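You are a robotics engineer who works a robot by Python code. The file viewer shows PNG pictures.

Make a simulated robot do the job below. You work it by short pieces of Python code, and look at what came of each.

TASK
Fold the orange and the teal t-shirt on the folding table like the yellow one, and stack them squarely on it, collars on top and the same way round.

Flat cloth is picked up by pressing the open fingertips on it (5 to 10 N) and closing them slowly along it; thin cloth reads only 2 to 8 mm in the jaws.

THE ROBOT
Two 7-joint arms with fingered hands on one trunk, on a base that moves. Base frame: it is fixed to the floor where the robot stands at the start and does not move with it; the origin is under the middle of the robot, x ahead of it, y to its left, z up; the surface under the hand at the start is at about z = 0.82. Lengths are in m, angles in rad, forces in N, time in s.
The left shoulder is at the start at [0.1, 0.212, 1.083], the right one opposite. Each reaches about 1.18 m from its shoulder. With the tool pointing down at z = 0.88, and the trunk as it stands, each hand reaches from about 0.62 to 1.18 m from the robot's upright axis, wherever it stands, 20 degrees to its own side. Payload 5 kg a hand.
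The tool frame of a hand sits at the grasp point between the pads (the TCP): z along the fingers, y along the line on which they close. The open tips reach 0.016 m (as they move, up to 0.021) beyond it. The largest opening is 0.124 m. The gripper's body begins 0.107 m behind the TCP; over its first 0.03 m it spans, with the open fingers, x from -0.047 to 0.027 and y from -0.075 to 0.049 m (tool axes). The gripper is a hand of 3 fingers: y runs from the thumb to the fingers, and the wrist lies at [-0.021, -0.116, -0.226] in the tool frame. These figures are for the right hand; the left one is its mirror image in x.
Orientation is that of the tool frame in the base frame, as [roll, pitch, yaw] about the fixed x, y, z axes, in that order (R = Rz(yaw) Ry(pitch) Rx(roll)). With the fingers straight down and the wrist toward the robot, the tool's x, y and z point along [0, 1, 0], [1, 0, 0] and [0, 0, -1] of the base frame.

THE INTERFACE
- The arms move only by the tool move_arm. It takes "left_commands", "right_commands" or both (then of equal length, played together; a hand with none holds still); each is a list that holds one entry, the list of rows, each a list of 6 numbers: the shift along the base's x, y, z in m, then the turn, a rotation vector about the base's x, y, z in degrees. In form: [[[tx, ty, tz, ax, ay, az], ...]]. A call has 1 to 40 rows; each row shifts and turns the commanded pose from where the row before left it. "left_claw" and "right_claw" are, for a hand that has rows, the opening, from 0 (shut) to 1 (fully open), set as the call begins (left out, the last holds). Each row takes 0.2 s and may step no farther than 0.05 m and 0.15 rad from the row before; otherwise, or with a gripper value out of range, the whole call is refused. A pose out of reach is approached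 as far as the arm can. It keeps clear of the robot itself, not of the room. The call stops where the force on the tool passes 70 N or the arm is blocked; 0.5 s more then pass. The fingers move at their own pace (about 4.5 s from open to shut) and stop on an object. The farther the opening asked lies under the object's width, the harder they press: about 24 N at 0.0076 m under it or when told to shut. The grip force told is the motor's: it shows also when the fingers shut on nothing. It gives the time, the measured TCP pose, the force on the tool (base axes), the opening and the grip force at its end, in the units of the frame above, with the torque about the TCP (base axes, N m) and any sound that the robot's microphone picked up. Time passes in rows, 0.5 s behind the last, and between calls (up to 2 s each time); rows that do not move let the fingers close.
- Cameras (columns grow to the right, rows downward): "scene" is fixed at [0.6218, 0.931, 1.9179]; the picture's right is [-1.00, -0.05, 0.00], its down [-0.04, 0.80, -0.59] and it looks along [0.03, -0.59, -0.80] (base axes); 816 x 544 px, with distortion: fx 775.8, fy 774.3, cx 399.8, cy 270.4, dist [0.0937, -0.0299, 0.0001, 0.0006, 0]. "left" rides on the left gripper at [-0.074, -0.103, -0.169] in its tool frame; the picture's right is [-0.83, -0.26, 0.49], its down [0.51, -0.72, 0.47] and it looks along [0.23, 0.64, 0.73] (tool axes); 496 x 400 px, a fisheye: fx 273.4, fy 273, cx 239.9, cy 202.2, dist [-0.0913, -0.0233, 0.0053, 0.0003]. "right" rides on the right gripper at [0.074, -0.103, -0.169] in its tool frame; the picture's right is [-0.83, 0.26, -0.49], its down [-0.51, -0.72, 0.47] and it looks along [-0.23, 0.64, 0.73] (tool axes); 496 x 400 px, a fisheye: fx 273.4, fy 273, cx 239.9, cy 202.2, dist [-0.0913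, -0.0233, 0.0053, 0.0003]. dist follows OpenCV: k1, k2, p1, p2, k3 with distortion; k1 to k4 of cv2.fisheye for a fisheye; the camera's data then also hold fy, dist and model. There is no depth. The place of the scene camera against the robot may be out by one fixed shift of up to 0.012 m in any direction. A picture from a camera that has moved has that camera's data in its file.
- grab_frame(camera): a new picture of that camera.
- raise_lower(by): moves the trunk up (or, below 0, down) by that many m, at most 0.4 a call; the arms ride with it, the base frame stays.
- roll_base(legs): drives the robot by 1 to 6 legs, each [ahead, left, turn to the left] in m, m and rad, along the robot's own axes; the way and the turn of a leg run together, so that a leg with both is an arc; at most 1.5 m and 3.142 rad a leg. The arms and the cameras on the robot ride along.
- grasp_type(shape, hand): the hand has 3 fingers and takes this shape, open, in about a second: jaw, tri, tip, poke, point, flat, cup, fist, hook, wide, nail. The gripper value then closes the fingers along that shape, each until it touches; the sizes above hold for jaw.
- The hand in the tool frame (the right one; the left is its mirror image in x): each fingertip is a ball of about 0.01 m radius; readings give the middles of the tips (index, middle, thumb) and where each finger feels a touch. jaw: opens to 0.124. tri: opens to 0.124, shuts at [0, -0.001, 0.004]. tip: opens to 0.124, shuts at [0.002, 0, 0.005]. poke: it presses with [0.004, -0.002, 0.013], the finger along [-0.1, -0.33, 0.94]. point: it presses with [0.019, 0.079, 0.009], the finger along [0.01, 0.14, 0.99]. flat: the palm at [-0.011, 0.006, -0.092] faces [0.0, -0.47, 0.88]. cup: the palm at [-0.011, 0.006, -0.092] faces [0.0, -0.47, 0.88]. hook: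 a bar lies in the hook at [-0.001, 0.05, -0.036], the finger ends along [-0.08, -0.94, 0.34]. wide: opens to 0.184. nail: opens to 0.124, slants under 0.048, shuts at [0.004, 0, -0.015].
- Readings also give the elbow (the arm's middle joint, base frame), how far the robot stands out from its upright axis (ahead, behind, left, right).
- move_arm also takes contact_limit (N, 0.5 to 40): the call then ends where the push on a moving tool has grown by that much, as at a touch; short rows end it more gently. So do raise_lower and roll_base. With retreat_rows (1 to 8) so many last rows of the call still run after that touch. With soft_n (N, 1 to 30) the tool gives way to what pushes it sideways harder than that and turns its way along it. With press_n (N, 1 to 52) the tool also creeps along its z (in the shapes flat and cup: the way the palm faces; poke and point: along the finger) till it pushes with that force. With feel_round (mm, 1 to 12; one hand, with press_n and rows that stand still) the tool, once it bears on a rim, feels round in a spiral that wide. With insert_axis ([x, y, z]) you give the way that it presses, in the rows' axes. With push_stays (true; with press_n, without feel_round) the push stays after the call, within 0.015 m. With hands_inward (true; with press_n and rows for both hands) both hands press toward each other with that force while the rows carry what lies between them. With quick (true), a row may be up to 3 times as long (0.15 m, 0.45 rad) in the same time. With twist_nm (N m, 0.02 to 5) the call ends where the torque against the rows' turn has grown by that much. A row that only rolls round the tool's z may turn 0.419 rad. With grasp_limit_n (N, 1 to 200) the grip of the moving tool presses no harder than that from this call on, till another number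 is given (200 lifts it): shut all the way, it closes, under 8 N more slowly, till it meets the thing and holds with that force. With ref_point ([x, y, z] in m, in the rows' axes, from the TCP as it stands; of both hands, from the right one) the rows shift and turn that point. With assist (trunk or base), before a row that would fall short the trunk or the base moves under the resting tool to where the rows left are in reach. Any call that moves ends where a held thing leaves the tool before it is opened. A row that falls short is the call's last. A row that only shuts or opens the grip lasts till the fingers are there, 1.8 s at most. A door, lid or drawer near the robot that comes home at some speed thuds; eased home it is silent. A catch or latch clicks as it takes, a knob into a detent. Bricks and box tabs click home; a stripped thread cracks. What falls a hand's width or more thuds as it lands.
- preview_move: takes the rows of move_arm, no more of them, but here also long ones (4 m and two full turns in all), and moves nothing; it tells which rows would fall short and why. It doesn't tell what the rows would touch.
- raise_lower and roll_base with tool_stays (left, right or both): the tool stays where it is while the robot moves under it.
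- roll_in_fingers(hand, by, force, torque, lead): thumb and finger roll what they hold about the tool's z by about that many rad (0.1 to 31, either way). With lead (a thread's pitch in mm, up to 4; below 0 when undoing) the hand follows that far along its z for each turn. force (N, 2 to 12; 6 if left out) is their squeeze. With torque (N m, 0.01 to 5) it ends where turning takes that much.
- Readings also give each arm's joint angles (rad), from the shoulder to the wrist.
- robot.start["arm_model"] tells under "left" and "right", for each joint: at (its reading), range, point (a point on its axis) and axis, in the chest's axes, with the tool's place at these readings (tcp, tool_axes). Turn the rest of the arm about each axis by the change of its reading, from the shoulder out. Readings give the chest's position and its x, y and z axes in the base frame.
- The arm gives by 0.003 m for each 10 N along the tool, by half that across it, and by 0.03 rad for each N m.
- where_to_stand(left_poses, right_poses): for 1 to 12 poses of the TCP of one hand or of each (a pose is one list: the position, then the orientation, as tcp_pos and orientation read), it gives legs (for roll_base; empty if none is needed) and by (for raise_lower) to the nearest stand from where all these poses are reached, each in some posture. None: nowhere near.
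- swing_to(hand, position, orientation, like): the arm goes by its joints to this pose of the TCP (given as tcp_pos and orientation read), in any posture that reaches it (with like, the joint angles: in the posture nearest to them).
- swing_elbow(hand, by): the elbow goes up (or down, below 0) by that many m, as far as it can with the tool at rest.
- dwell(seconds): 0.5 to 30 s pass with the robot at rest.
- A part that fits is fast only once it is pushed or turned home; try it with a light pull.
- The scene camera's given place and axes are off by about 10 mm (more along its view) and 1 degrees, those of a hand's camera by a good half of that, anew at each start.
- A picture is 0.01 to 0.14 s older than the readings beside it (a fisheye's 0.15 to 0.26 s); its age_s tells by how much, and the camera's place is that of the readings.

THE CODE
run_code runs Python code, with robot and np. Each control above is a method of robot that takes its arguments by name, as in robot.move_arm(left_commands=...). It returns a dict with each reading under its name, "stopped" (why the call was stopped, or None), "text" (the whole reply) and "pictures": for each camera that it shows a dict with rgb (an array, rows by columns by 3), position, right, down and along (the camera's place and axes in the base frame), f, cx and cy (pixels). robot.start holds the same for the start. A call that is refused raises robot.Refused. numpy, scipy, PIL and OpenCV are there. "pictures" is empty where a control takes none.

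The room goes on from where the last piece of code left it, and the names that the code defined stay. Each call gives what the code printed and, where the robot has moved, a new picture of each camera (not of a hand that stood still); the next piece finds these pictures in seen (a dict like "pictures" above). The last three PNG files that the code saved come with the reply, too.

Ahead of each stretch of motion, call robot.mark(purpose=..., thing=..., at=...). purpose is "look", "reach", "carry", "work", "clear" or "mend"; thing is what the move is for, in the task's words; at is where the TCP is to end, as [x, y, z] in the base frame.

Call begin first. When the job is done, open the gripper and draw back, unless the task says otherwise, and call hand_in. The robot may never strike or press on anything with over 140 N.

Request:
begin()

```text
The code runs in /workdir/runs/start0.
clock: 0.0
left_tcp_pos: [0.5929, 0.5613, 1.1359]
left_orientation: [-3.138, -0.004, 1.565]
left_wrist_force: [0.0, 0.0, 0.0]
left_ft_torque: [0.0, 0.0, 0.0]
left_grip_width: 0.1235
left_grip_force: 0.0
left_shape: jaw
left_fingertips: [[-0.0085, 0.0704, 0.004], [0.0158, 0.0713, 0.0056], [0.0001, -0.072, 0.0023]]
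left_joint angles: [0.841, 1.592, 0.412, 1.888, 1.581, -1.543, 0.321]
left_elbow: [0.127, 0.69, 1.1141]
right_tcp_pos: [0.8134, -0.0464, 1.1275]
right_orientation: [-3.133, 0.0, 1.572]
right_wrist_force: [0.0, 0.0, 0.0]
right_ft_torque: [0.0, 0.0, 0.0]
right_grip_width: 0.1238
right_grip_force: 0.0
right_shape: jaw
right_fingertips: [[0.0093, 0.0709, 0.004], [-0.0165, 0.0722, 0.0055], [0.0002, -0.0719, 0.0017]]
right_joint angles: [2.368, 0.536, -1.21, 1.663, 1.175, -1.703, 1.025]
right_elbow: [0.5199, -0.4271, 1.166]
trunk travel left (down, up): [-0.272, 0.291]
robot x, y, heading: [0.0024, 0.0016, -0.002]
stands out: [0.91, 0.3, 0.76, 0.51]
chest position: [0.0835, 0.0, 1.0953]
chest axes: [[0.8059, -0.0001, -0.592], [0.0001, 1.0, 0.0], [0.592, 0.0, 0.8059]]
at 0 s; pictures: scene, right, left
```

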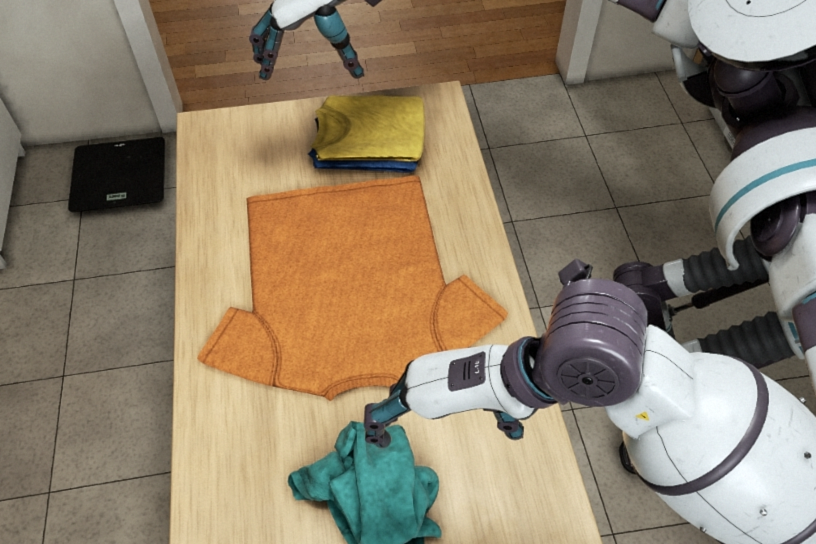

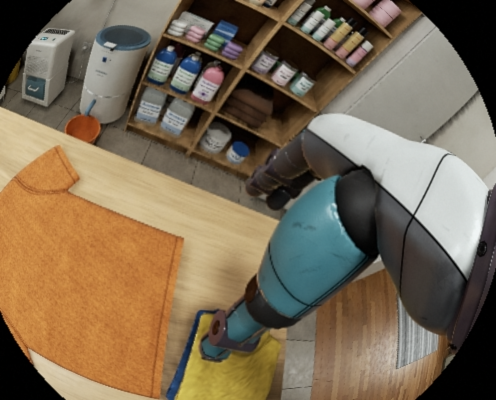

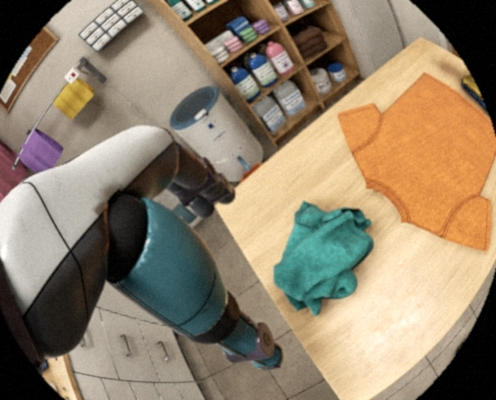

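```python
import cv2, json
from PIL import Image
S=robot.start
print(S.keys())
for k,v in S['pictures'].items():
    print(k,{a:(b if a!='rgb' else b.shape) for a,b in v.items()})
print(S['arm_model'])
import os; print(os.getcwd(), os.listdir('.'))
im=S['pictures']['scene']['rgb']
Image.fromarray(im).resize((1632,1088),Image.LANCZOS).save('s0.png')
Image.fromarray(im[70:200,270:470]).resize((1400,910),Image.LANCZOS).save('s0y.png')
Image.fromarray(S['pictures']['left']['rgb']).resize((1488,1200),Image.LANCZOS).save('l0.png')
```

```text
dict_keys(['stopped', 'text', 'clock', 'left_tcp_pos', 'left_orientation', 'left_wrist_force', 'left_ft_torque', 'left_grip_width', 'left_grip_force', 'left_shape', 'left_fingertips', 'left_joint angles', 'left_elbow', 'right_tcp_pos', 'right_orientation', 'right_wrist_force', 'right_ft_torque', 'right_grip_width', 'right_grip_force', 'right_shape', 'right_fingertips', 'right_joint angles', 'right_elbow', 'trunk travel left (down, up)', 'robot x, y, heading', 'stands out', 'chest position', 'chest axes', 'pictures', 'arm_model'])
scene {'position': array([0.6218, 0.931 , 1.9179]), 'right': array([-0.9987, -0.0519,  0.    ]), 'down': array([-0.0417,  0.8027, -0.595 ]), 'along': array([ 0.0309, -0.5942, -0.8038]), 'f': 775.8, 'cx': 399.8, 'cy': 270.4, 'fy': 774.3, 'dist': array([ 0.0937, -0.0299,  0.0001,  0.0006,  0.    ]), 'model': 'radial', 'age_s': 0.095, 'rgb': (544, 816, 3)}
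right {'position': array([0.7112, 0.0275, 1.2973]), 'right': array([ 0.2679, -0.8291,  0.4907]), 'down': array([-0.7251, -0.5088, -0.4639]), 'along': array([ 0.6343, -0.2315, -0.7376]), 'f': 273.4, 'cx': 239.9, 'cy': 202.2, 'fy': 273.0, 'dist': array([-0.0913, -0.0233,  0.0053,  0.0003]), 'model': 'fisheye', 'age_s': 0.256, 'rgb': (400, 496, 3)}
left {'position': array([0.4895, 0.4874, 1.3047]), 'right': array([-0.2683, -0.8274, -0.4935]), 'down': array([-0.7215,  0.512 , -0.4661]), 'along': array([ 0.6383,  0.231 , -0.7344]), 'f': 273.4, 'cx': 239.9, 'cy': 202.2, 'fy': 273.0, 'dist': array([-0.0913, -0.0233,  0.0053,  0.0003]), 'model': 'fisheye', 'age_s': 0.191, 'rgb': (400, 496, 3)}
{'left': {'at': [0.84107, 1.59244, 0.4112, 1.8881, 1.58197, -1.54252, 0.32027], 'range': [[-1.15192, 2.96706], [-0.40143, 2.56563], [-2.56563, 2.56563], [0.03491, 2.51327], [-2.86234, 2.86234], [-2.00713, 2.00713], [-3.00197, 3.00197]], 'point': [[0.02, 0.1279, 0.0], [0.02, 0.2117, 0.0], [0.0177, 0.3552, 0.0021], [0.0235, 0.6897, 0.041], [0.0693, 0.6785, 0.179], [0.1602, 0.5824, 0.4486], [0.2128, 0.5824, 0.4326]], 'axis': [[0.0, -1.0, 0.0], [0.6667, 0.0, 0.7453], [0.0161, -0.9998, -0.0144], [0.9495, 0.0198, -0.313], [-0.3026, 0.3201, -0.8977], [-0.093, -0.9473, -0.3064], [-0.9568, -0.0002, 0.2909]], 'slides': [False, False, False, False, False, False, False], 'tcp': [0.3865, 0.5613, 0.3344], 'tool_axes': [[0.0015, 1.0, 0.0055], [0.8081, -0.0044, 0.589], [0.589, 0.0036, -0.8081]]}, 'right': {'at': [2.36789, 0.53494, -1.20934, 1.66243, 1.1753, -1.70309, 1.02468], 'range': [[-1.15192, 2.96706], [-0.40143, 2.56563], [-2.56563, 2.56563], [0.03491, 2.51327], [-2.86234, 2.86234], [-2.00713, 2.00713], [-3.00197, 3.00197]], 'point': [[0.02, -0.128, 0.0], [0.02, -0.2117, 0.0], [0.1063, -0.2849, 0.0883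], [0.3104, -0.4267, 0.3155], [0.3357, -0.3225, 0.4143], [0.3432, -0.0679, 0.5733], [0.3957, -0.0678, 0.5571]], 'axis': [[0.0, -1.0, 0.0], [0.7154, 0.0, -0.6987], [0.6011, -0.5098, 0.6154], [-0.7951, -0.3042, 0.5246], [0.0249, 0.848, 0.5295], [0.2528, -0.5177, 0.8173], [0.9555, 0.0007, -0.2951]], 'slides': [False, False, False, False, False, False, False], 'tcp': [0.5691, -0.0464, 0.4582], 'tool_axes': [[-0.0012, 1.0, -0.0016], [0.8107, 0.002, 0.5855], [0.5855, -0.0006, -0.8107]]}}
/workdir/runs/start0 ['now.json', '.link', '.new', '.mark', '.shown', 'printed.txt', 'pics']
at 0 s; pictures: s0.png, s0y.png, l0.png
```

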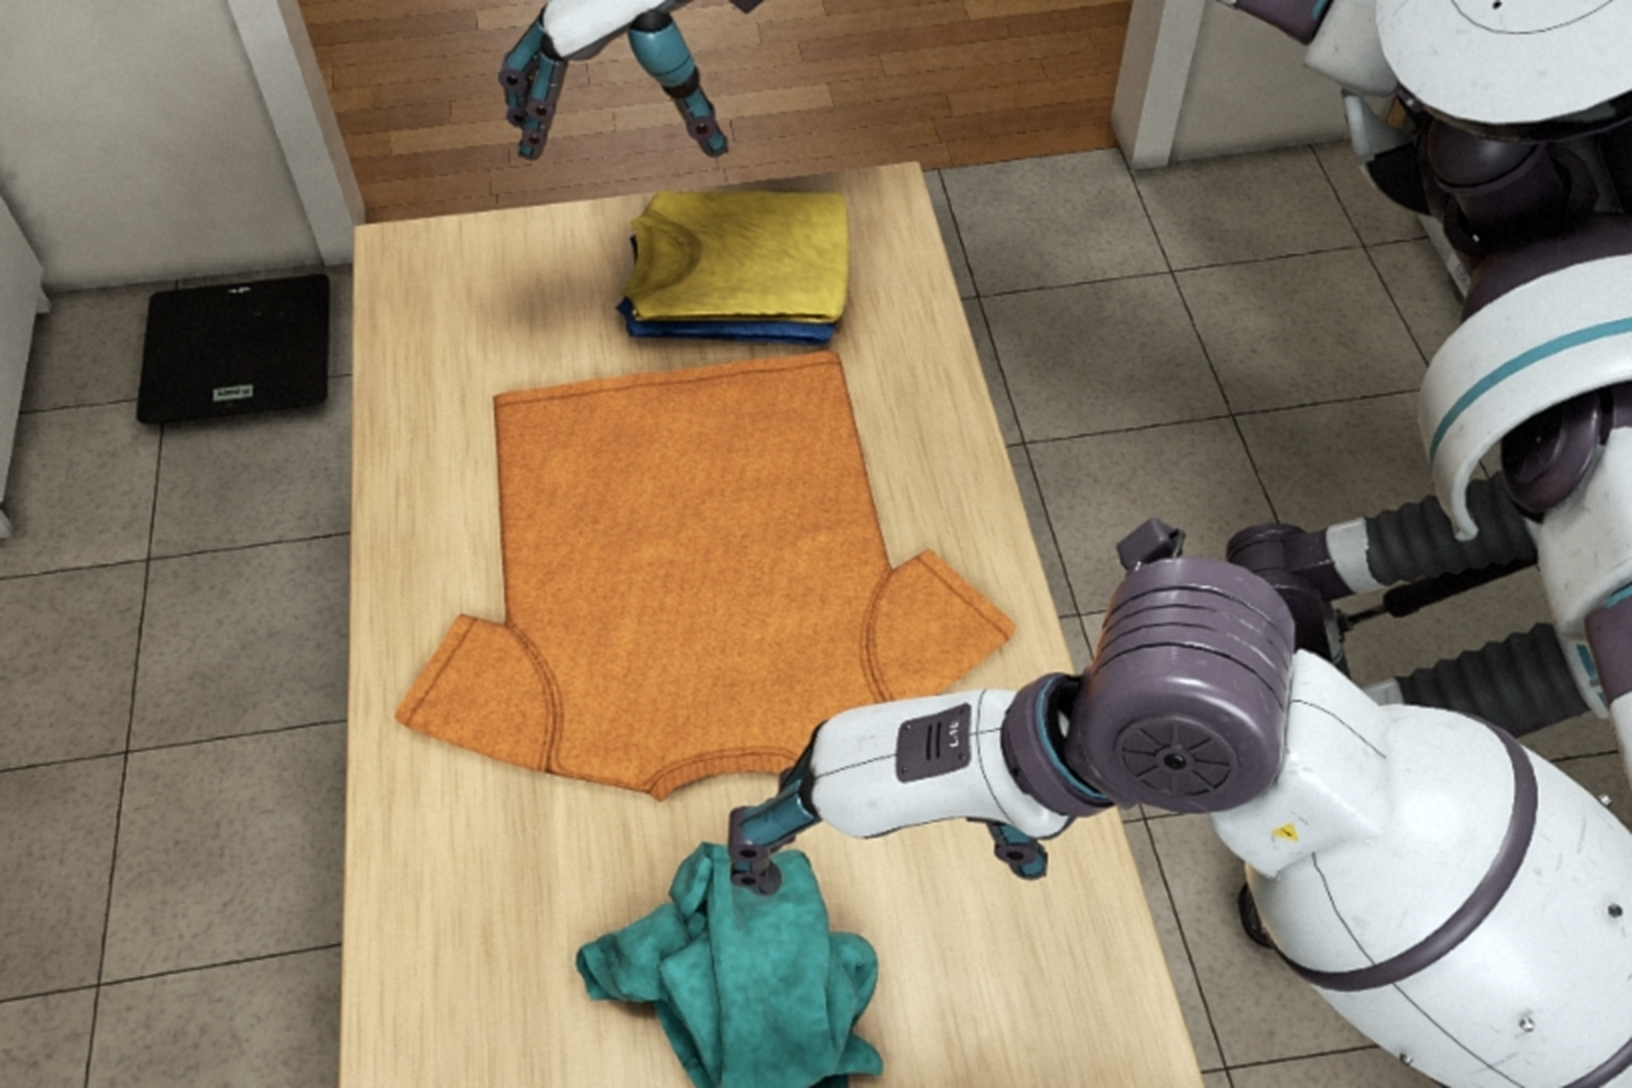

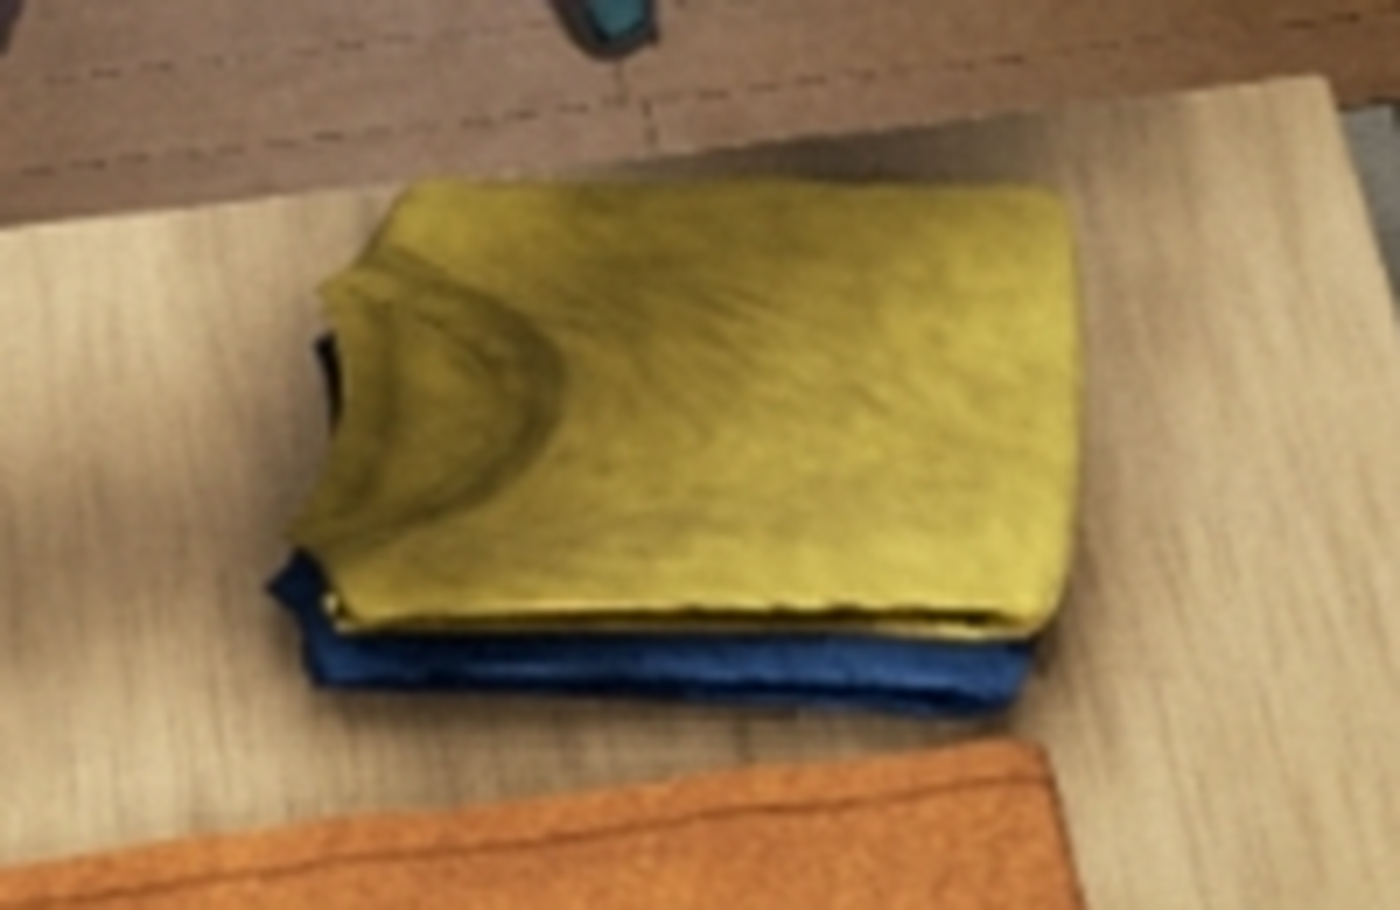

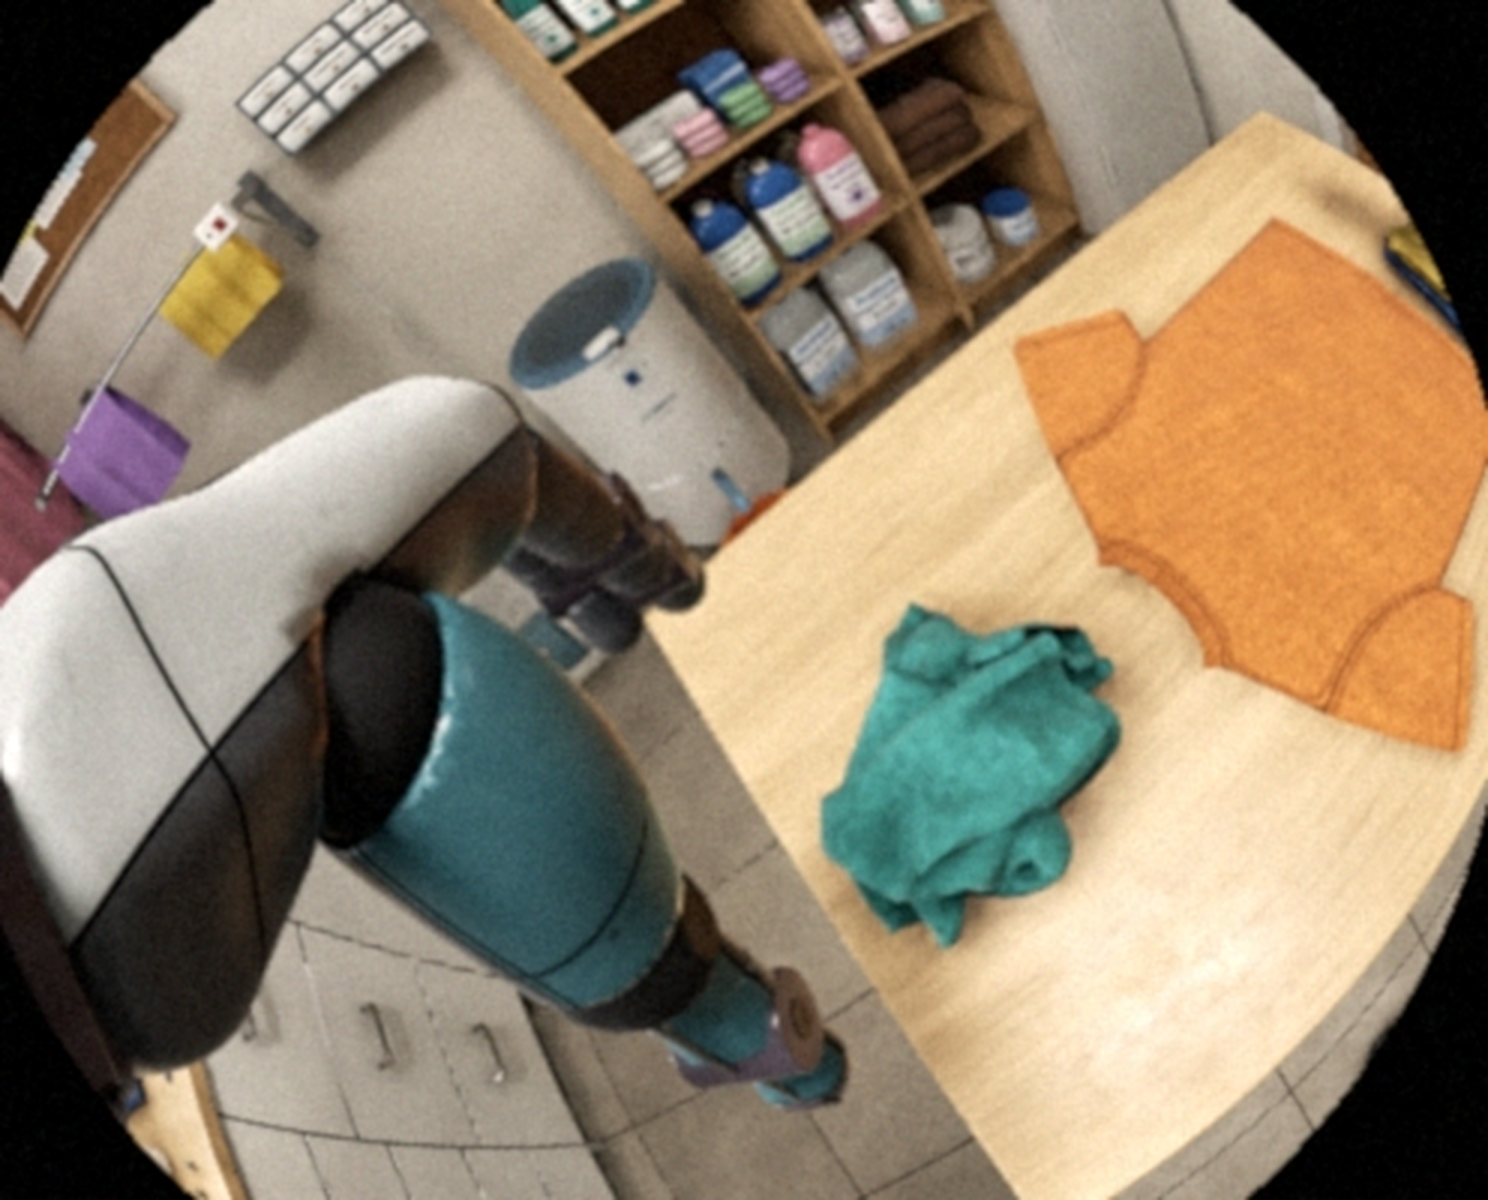

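```python
from scipy.spatial.transform import Rotation as Rot
from PIL import ImageDraw
def K(c): return np.array([[c['f'],0,c['cx']],[0,c.get('fy',c['f']),c['cy']],[0,0,1.]])
def Rc(c): return np.array([c['right'],c['down'],c['along']],float)
def proj(c,P):
    P=np.asarray(P,float).reshape(-1,3); Q=(P-c['position'])@Rc(c).T
    if c['model']=='fisheye':
        r=np.hypot(Q[:,0],Q[:,1]); th=np.arctan2(r,Q[:,2]); k=c['dist']
        td=th*(1+k[0]*th**2+k[1]*th**4+k[2]*th**6+k[3]*th**8)
        s=td/np.maximum(r,1e-9); x=Q[:,0]*s;y=Q[:,1]*s
        bad=th>1.25
        x[bad]=1e3
    else:
        x=Q[:,0]/Q[:,2];y=Q[:,1]/Q[:,2];k=c['dist'];r2=x*x+y*y
        d=1+k[0]*r2+k[1]*r2**2+k[4]*r2**3
        x,y=x*d+2*k[2]*x*y+k[3]*(r2+2*x*x), y*d+k[2]*(r2+2*y*y)+2*k[3]*x*y
        x[r2>1.0]=1e3
    return np.c_[c['f']*x+c['cx'],c['fy']*y+c['cy']]
def ray(c,uv):
    uv=np.asarray(uv,float).reshape(-1,1,2)
    if c['model']=='fisheye': n=cv2.fisheye.undistortPoints(uv,K(c),np.array(c['dist'],float))
    else: n=cv2.undistortPoints(uv,K(c),np.array(c['dist'],float))
    n=n.reshape(-1,2); d=np.c_[n,np.ones(len(n))]@Rc(c)
    return d/np.linalg.norm(d,axis=1)[:,None]
def onz(c,uv,z=0.82):
    d=ray(c,uv); t=(z-c['position'][2])/d[:,2]
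    return c['position']+d*t[:,None]
def tri(cs,uvs):
    A=np.zeros((3,3));b=np.zeros(3)
    for c,uv in zip(cs,uvs):
        d=ray(c,uv)[0];M=np.eye(3)-np.outer(d,d);A+=M;b+=M@c['position']
    p=np.linalg.solve(A,b)
    return p,[round(float(np.linalg.norm(np.cross(p-c['position'],ray(c,uv)[0]))),4) for c,uv in zip(cs,uvs)]
def top(c,name=None,z=0.82,xr=(0.35,1.2),yr=(-0.4,0.95),res=0.001,grid=True,pts=None):
    # picture: up=+x, left=+y (as robot sees)
    xs=np.arange(xr[1],xr[0],-res);ys=np.arange(yr[1],yr[0],-res)
    Y,X=np.meshgrid(ys,xs)
    uv=proj(c,np.c_[X.ravel(),Y.ravel(),np.full(X.size,z)]).astype(np.float32)
    o=cv2.remap(c['rgb'],uv[:,0].reshape(X.shape),uv[:,1].reshape(X.shape),cv2.INTER_CUBIC)
    if name is None: return o
    I=Image.fromarray(o);D=ImageDraw.Draw(I,'RGBA')
    if grid:
        for x in np.arange(np.ceil(xr[0]*10)/10,xr[1],0.1):
            r=(xr[1]-x)/res;D.line([(0,r),(I.width,r)],fill=(255,255,255,70));D.text((2,r),'%.1f'%x,fill=(255,0,0,255))
        for y in np.arange(np.ceil(yr[0]*10)/10,yr[1],0.1):
            q=(yr[1]-y)/res;D.line([(q,0),(q,I.height)],fill=(255,255,255,70));D.text((q+2,2),'%.1f'%y,fill=(255,0,0,255))
    if pts is not None:
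        for p in pts:
            q=(yr[1]-p[1])/res;r=(xr[1]-p[0])/res;D.ellipse([q-4,r-4,q+4,r+4],outline=(0,0,255,255),width=2)
    I.save(name);return o
P0=S['pictures']
top(P0['scene'],'t_s.png');top(P0['left'],'t_l.png');top(P0['right'],'t_r.png')
```

```text
at 0 s; pictures: t_s.png, t_l.png, t_r.png
```

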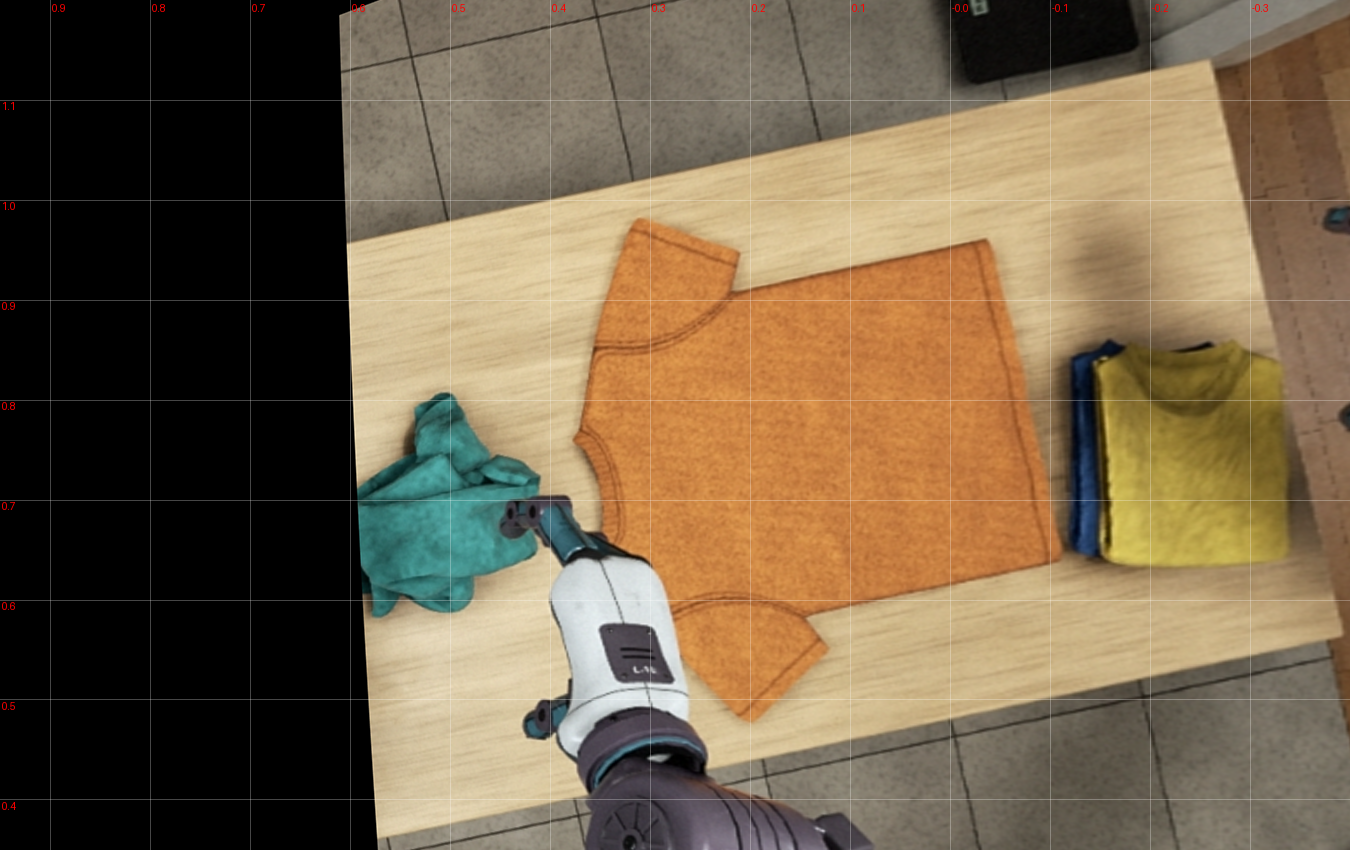

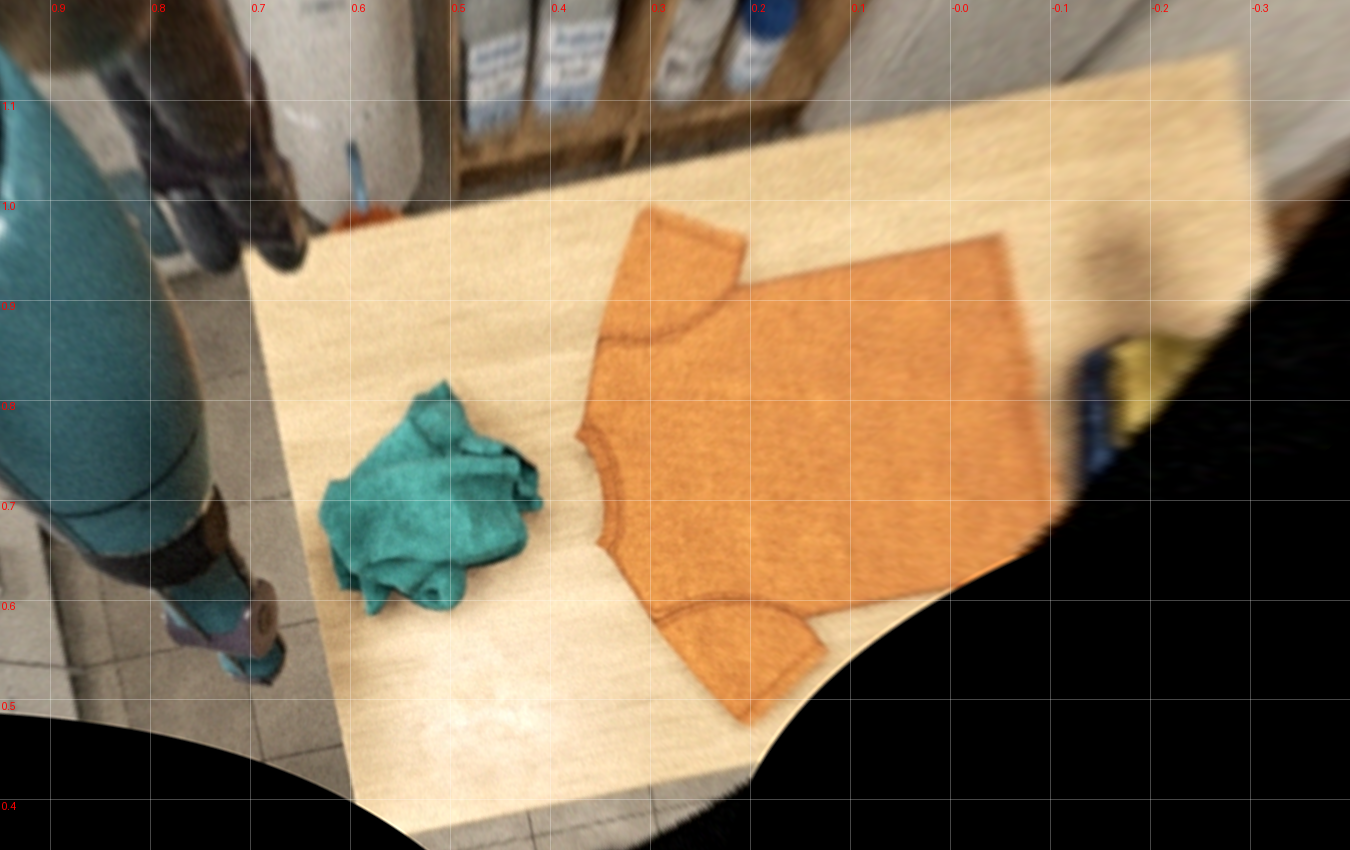

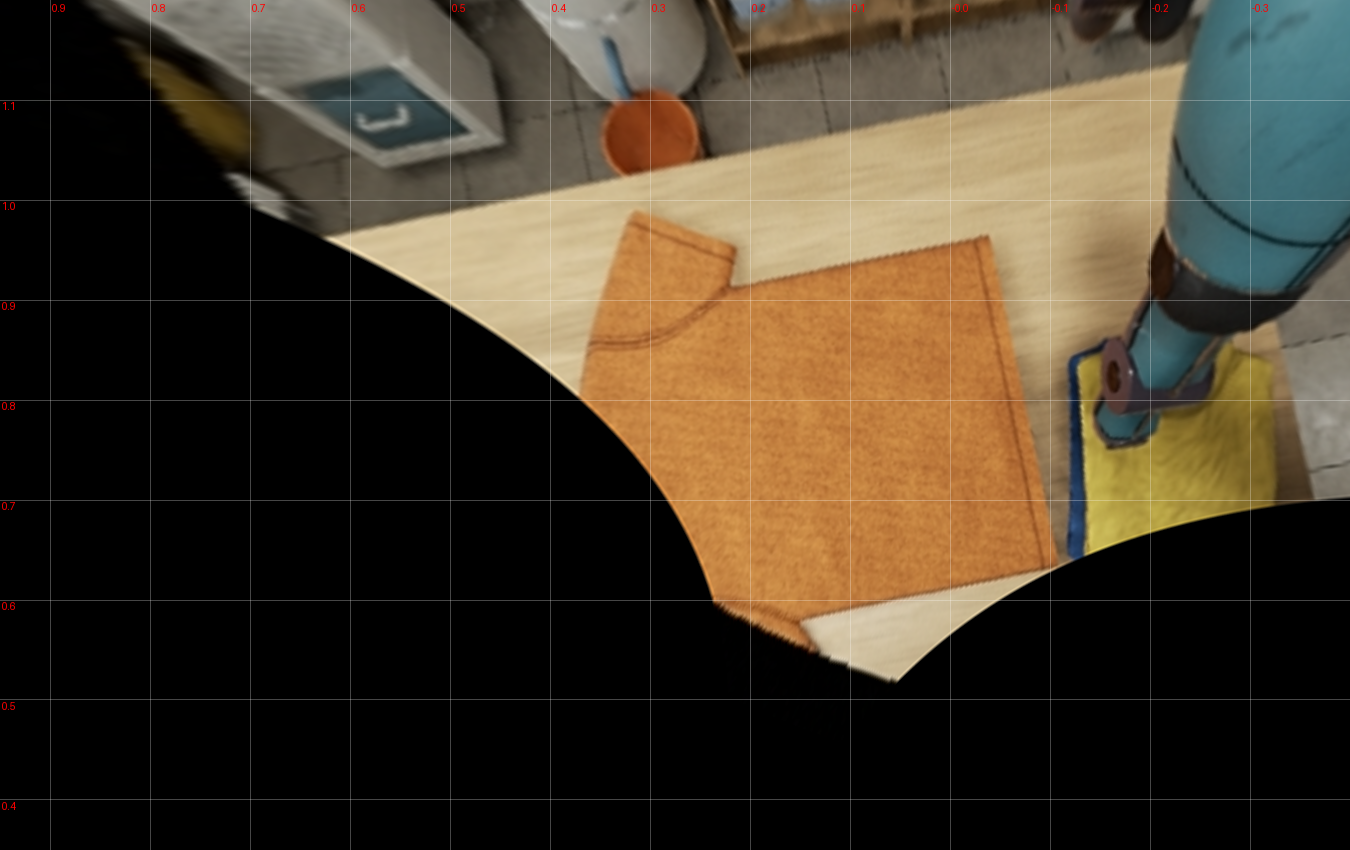

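```python
import time
def crop(c,box,s,name):
    x0,y0,x1,y1=box
    I=Image.fromarray(c['rgb'][y0:y1,x0:x1]).resize(((x1-x0)*s,(y1-y0)*s),Image.BICUBIC);D=ImageDraw.Draw(I,'RGBA')
    for x in range((x0//20+1)*20,x1,20): D.line([((x-x0+.5)*s,0),((x-x0+.5)*s,8)],fill='red');D.text(((x-x0+.5)*s+2,8),str(x),fill='red')
    for y in range((y0//20+1)*20,y1,20): D.line([(0,(y-y0+.5)*s),(8,(y-y0+.5)*s)],fill='red');D.text((10,(y-y0+.5)*s-4),str(y),fill='red')
    I.save(name)
def avg(cam,n=4):
    ps=[robot.grab_frame(camera=cam)['pictures'][cam] for _ in range(n)]
    c=dict(ps[0]);c['rgb']=np.mean([p['rgb'] for p in ps],0).round().astype(np.uint8);return c
t=time.time();A0={k:avg(k) for k in ['scene','left','right']};print(time.time()-t)
top(A0['scene'],'a.png',z=0.855,xr=(0.58,0.92),yr=(-0.38,-0.05),res=0.0004)
top(A0['right'],'b.png',z=0.855,xr=(0.58,0.92),yr=(-0.38,-0.05),res=0.0004)
crop(A0['left'],(260,185,390,325),8,'c.png')
print([m for m in dir(robot) if not m.startswith('_')])
```

```text
6.1081438064575195
['Refused', 'start']
at 0 s; pictures: a.png, b.png, c.png
```

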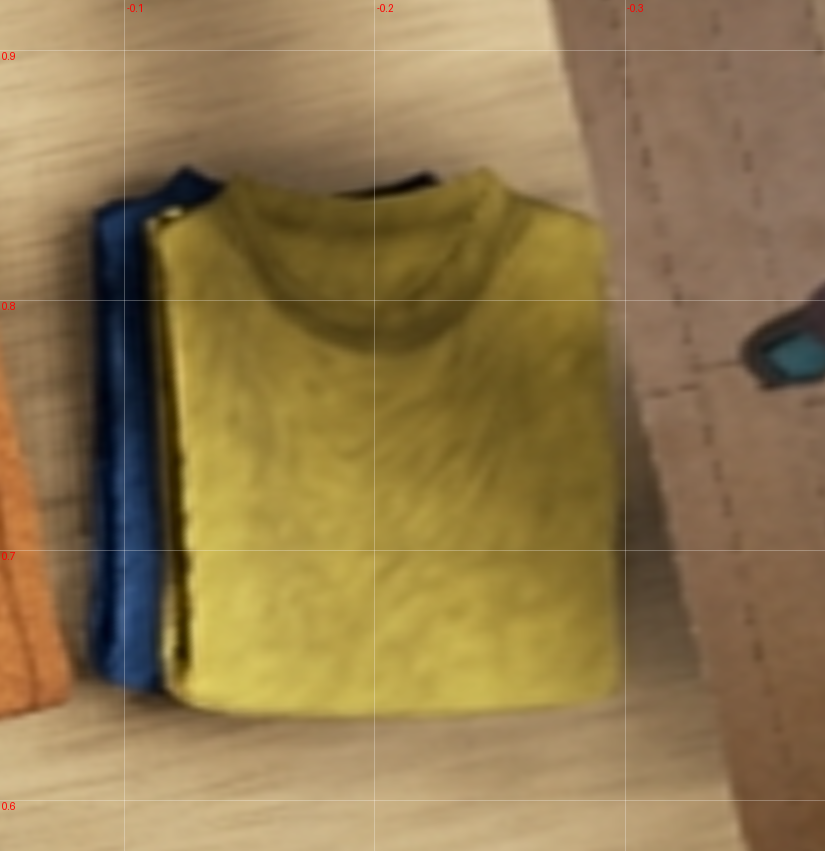

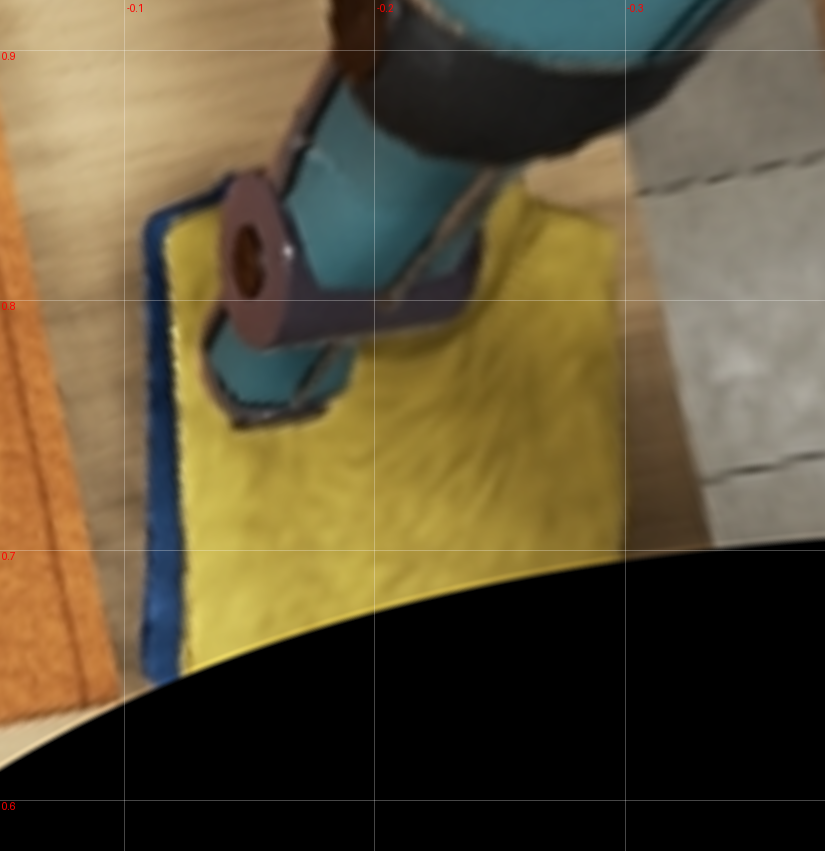

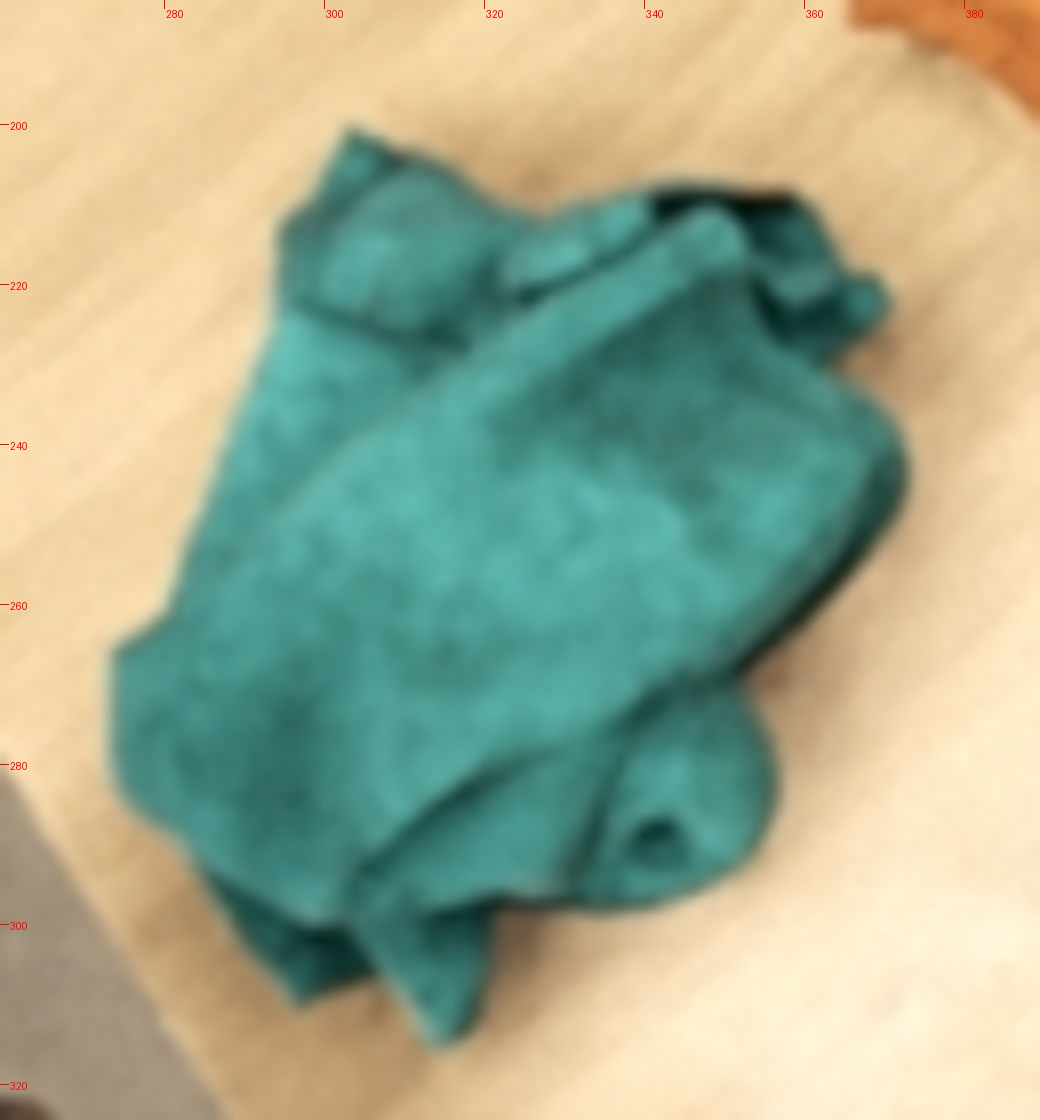

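```python
R0=np.array([[0,1,0],[1,0,0],[0,0,-1.]]).T
def Rz(d): return Rot.from_euler('z',d,degrees=True).as_matrix()
def ori(yaw=0,tilt=0,lean=0):
    # yaw about base z; tilt>0: fingers point forward (wrist lower, toward thumb side); lean>0: fingers point to the hand's left
    return Rz(yaw)@Rot.from_euler('y',-tilt,degrees=True).as_matrix()@Rot.from_euler('x',lean,degrees=True).as_matrix()@R0
def rpy(R): return Rot.from_matrix(R).as_euler('xyz')
def pose(p,R): return [float(v) for v in list(p)+list(rpy(R))]
ang=12.2
ea=np.array([-np.sin(np.radians(ang)),np.cos(np.radians(ang)),0]);eb=np.array([np.cos(np.radians(ang)),np.sin(np.radians(ang)),0])
O=np.array([0.800,-0.074,0.82])
def sh(a,b,h=0): return O+a*ea+b*eb+np.array([0,0,h])
L=[pose(sh(.325,.23,.015),ori(ang)),pose(sh(.325,-.06,.025),ori(ang,25)),pose(sh(.325,-.23,.015),ori(ang)),pose(sh(.325,.06,.025),ori(ang,-25))]
Rr=[pose(sh(.025,.145,.015),ori(ang)),pose(sh(.025,.03,.025),ori(ang,25)),pose(sh(.025,-.145,.015),ori(ang)),pose(sh(.025,-.03,.025),ori(ang,-25))]
r=robot.where_to_stand(left_poses=L,right_poses=Rr);print(r['text'])
for i in range(4):
    print(i,robot.where_to_stand(left_poses=[L[i]],right_poses=[Rr[i]])['text'])
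```

```text
legs: [[0.075, 0.15, 0.0]]
by: 0.2
0 legs: []
by: -0.1
1 legs: []
by: 0.0
2 legs: [[-0.075, 0.0, 0.0]]
by: 0.0
3 legs: []
by: 0.0
at 0 s; pictures: scene
```

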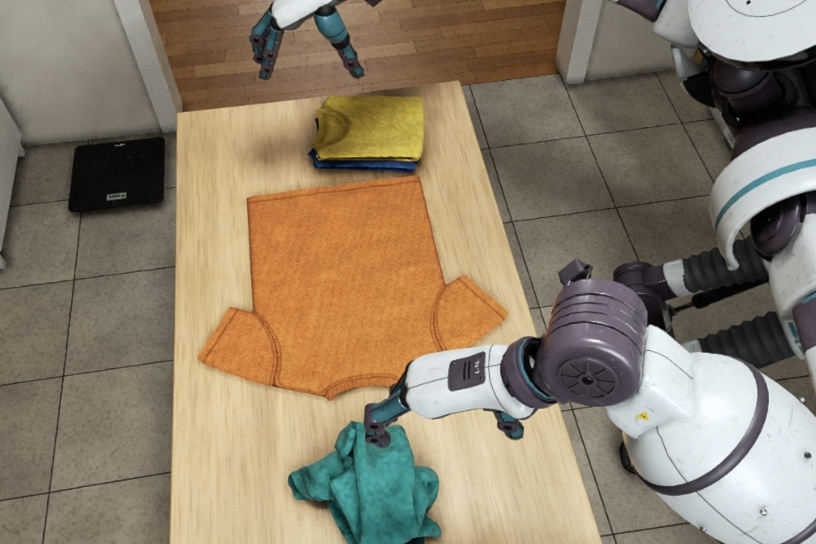

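```python
from scipy.optimize import least_squares
AM=S['arm_model']
st=dict(S)
def upd(r):
    st.update({k:v for k,v in r.items()});return r
def cur(h): return np.array(st[h+'_tcp_pos'],float),Rot.from_euler('xyz',st[h+'_orientation']).as_matrix()
def chest(): return np.array(st['chest position']),np.array(st['chest axes']).T
def fk(h,q,ch=None,full=False):
    m=AM[h];Rm=np.eye(3);t=np.zeros(3);pts=[]
    for i in range(7):
        a=np.array(m['axis'][i]);a=a/np.linalg.norm(a);p=np.array(m['point'][i])
        pts.append(Rm@p+t)
        Ri=Rot.from_rotvec(a*(q[i]-m['at'][i])).as_matrix()
        t=t+Rm@(p-Ri@p);Rm=Rm@Ri
    cp,cR=ch if ch is not None else chest()
    P=cp+cR@(Rm@np.array(m['tcp'])+t);RR=cR@Rm@np.array(m['tool_axes']).T
    if full: return P,RR,[cp+cR@p for p in pts]
    return P,RR
print(fk('left',S['left_joint angles'])[0],fk('right',S['right_joint angles'])[0])
print(np.round(fk('left',S['left_joint angles'])[1],2))
def ik(h,p,R,q0=None,ch=None,w=0.002):
    q0=np.array(st[h+'_joint angles'] if q0 is None else q0);rg=np.array(AM[h]['range'])
    def f(q):
        P,RR=fk(h,q,ch);return np.r_[P-p,0.3*Rot.from_matrix(RR@R.T).as_rotvec(),w*(q-q0)]
    s=least_squares(f,np.clip(q0,rg[:,0]+.06,rg[:,1]-.06),bounds=(rg[:,0]+.05,rg[:,1]-.05))
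    return s.x,float(np.linalg.norm(s.fun[:6]))
def longrows(h,wps):
    p,R=cur(h);rows=[]
    for p2,R2 in wps:
        rows.append([float(v) for v in list(np.array(p2)-p)+list(Rot.from_matrix(R2@R.T).as_rotvec(degrees=True))]);p,R=np.array(p2),R2
    return rows
def prev(L=None,R=None):
    kw={}
    if L: kw['left_commands']=[longrows('left',L)]
    if R: kw['right_commands']=[longrows('right',R)]
    t=robot.preview_move(**kw)['text'];print(t);return t
Lw=[(sh(.325,.23,.015),ori(ang)),(sh(.325,-.06,.025),ori(ang,25)),(sh(.325,-.23,.015),ori(ang)),(sh(.325,.06,.025),ori(ang,-25))]
Rw=[(sh(.025,.145,.015),ori(ang)),(sh(.025,.03,.025),ori(ang,25)),(sh(.025,-.145,.015),ori(ang)),(sh(.025,-.03,.025),ori(ang,-25))]
prev(L=Lw);prev(R=Rw);prev(Lw,Rw)
for h,W in (('left',Lw),('right',Rw)):
    q=None
    for p,R in W:
        q,e=ik(h,p,R,q);print(h,p.round(3),q.round(2),round(e,4),fk(h,q,full=True)[2][3].round(2))
```

```text
[0.59300366 0.56150739 1.13617828] [ 0.81347345 -0.04711395  1.12744713]
[[ 0.  1. -0.]
 [ 1. -0.  0.]
 [ 0. -0. -1.]]
left hand would fall short: row 3, 4 (row 3: joint 4 at its end (1 is at the shoulder); short by 0.128 m and 0.332 rad; another posture of the arm reaches the last pose; with assist the robot looks for a place from which the rows are in reach)
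left fingertips at the last pose, as now bent (base frame): [[0.853, 0.261, 0.811], [0.847, 0.285, 0.81], [0.725, 0.242, 0.874]]
every row is in reach
right fingertips at the last pose, as now bent (base frame): [[0.825, -0.034, 0.812], [0.831, -0.058, 0.81], [0.701, -0.07, 0.874]]
left hand would fall short: row 3, 4 (row 3: joint 4 at its end (1 is at the shoulder); short by 0.128 m and 0.332 rad; another posture of the arm reaches the last pose; with assist the robot looks for a place from which the rows are in reach)
left fingertips at the last pose, as now bent (base frame): [[0.853, 0.261, 0.811], [0.847, 0.285, 0.81], [0.725, 0.242, 0.874]]
right fingertips at the last pose, as now bent (base frame): [[0.825, -0.034, 0.812], [0.831, -0.058, 0.81], [0.701, -0.07, 0.874]]
left [0.956 0.292 0.835] [-0.49  2.51  0.76  1.43  1.39 -0.75  1.16] 0.0 [0.47 0.47 1.23]
left [0.673 0.231 0.845] [-0.52  2.13  0.85  2.45  0.33 -1.41  1.94] 0.0 [0.36 0.6  1.18]
left [0.507 0.195 0.835] [-0.54  2.13  1.11  2.46  1.09 -1.42  1.71] 0.0674 [0.36 0.6  1.18]
left [0.79  0.256 0.845] [-0.7   2.29  1.26  1.64  1.54 -1.32  1.  ] 0.0 [0.43 0.55 1.15]
right [ 0.936 -0.019  0.835] [ 2.04  0.47 -1.37  1.43  0.97 -1.2   0.78] 0.0 [ 0.54 -0.4   1.02]
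right [ 0.824 -0.043  0.845] [ 1.82  0.74 -1.29  2.02  0.36 -1.16  1.16] 0.0 [ 0.45 -0.51  0.95]
right [ 0.653 -0.08   0.835] [ 1.89  0.85 -1.27  2.27  0.86 -1.48  1.15] 0.0 [ 0.43 -0.55  0.99]
right [ 0.765 -0.056  0.845] [ 1.98  0.56 -1.23  1.66  1.24 -1.66  0.81] 0.0 [ 0.52 -0.44  1.  ]
at 0 s; pictures: scene
```

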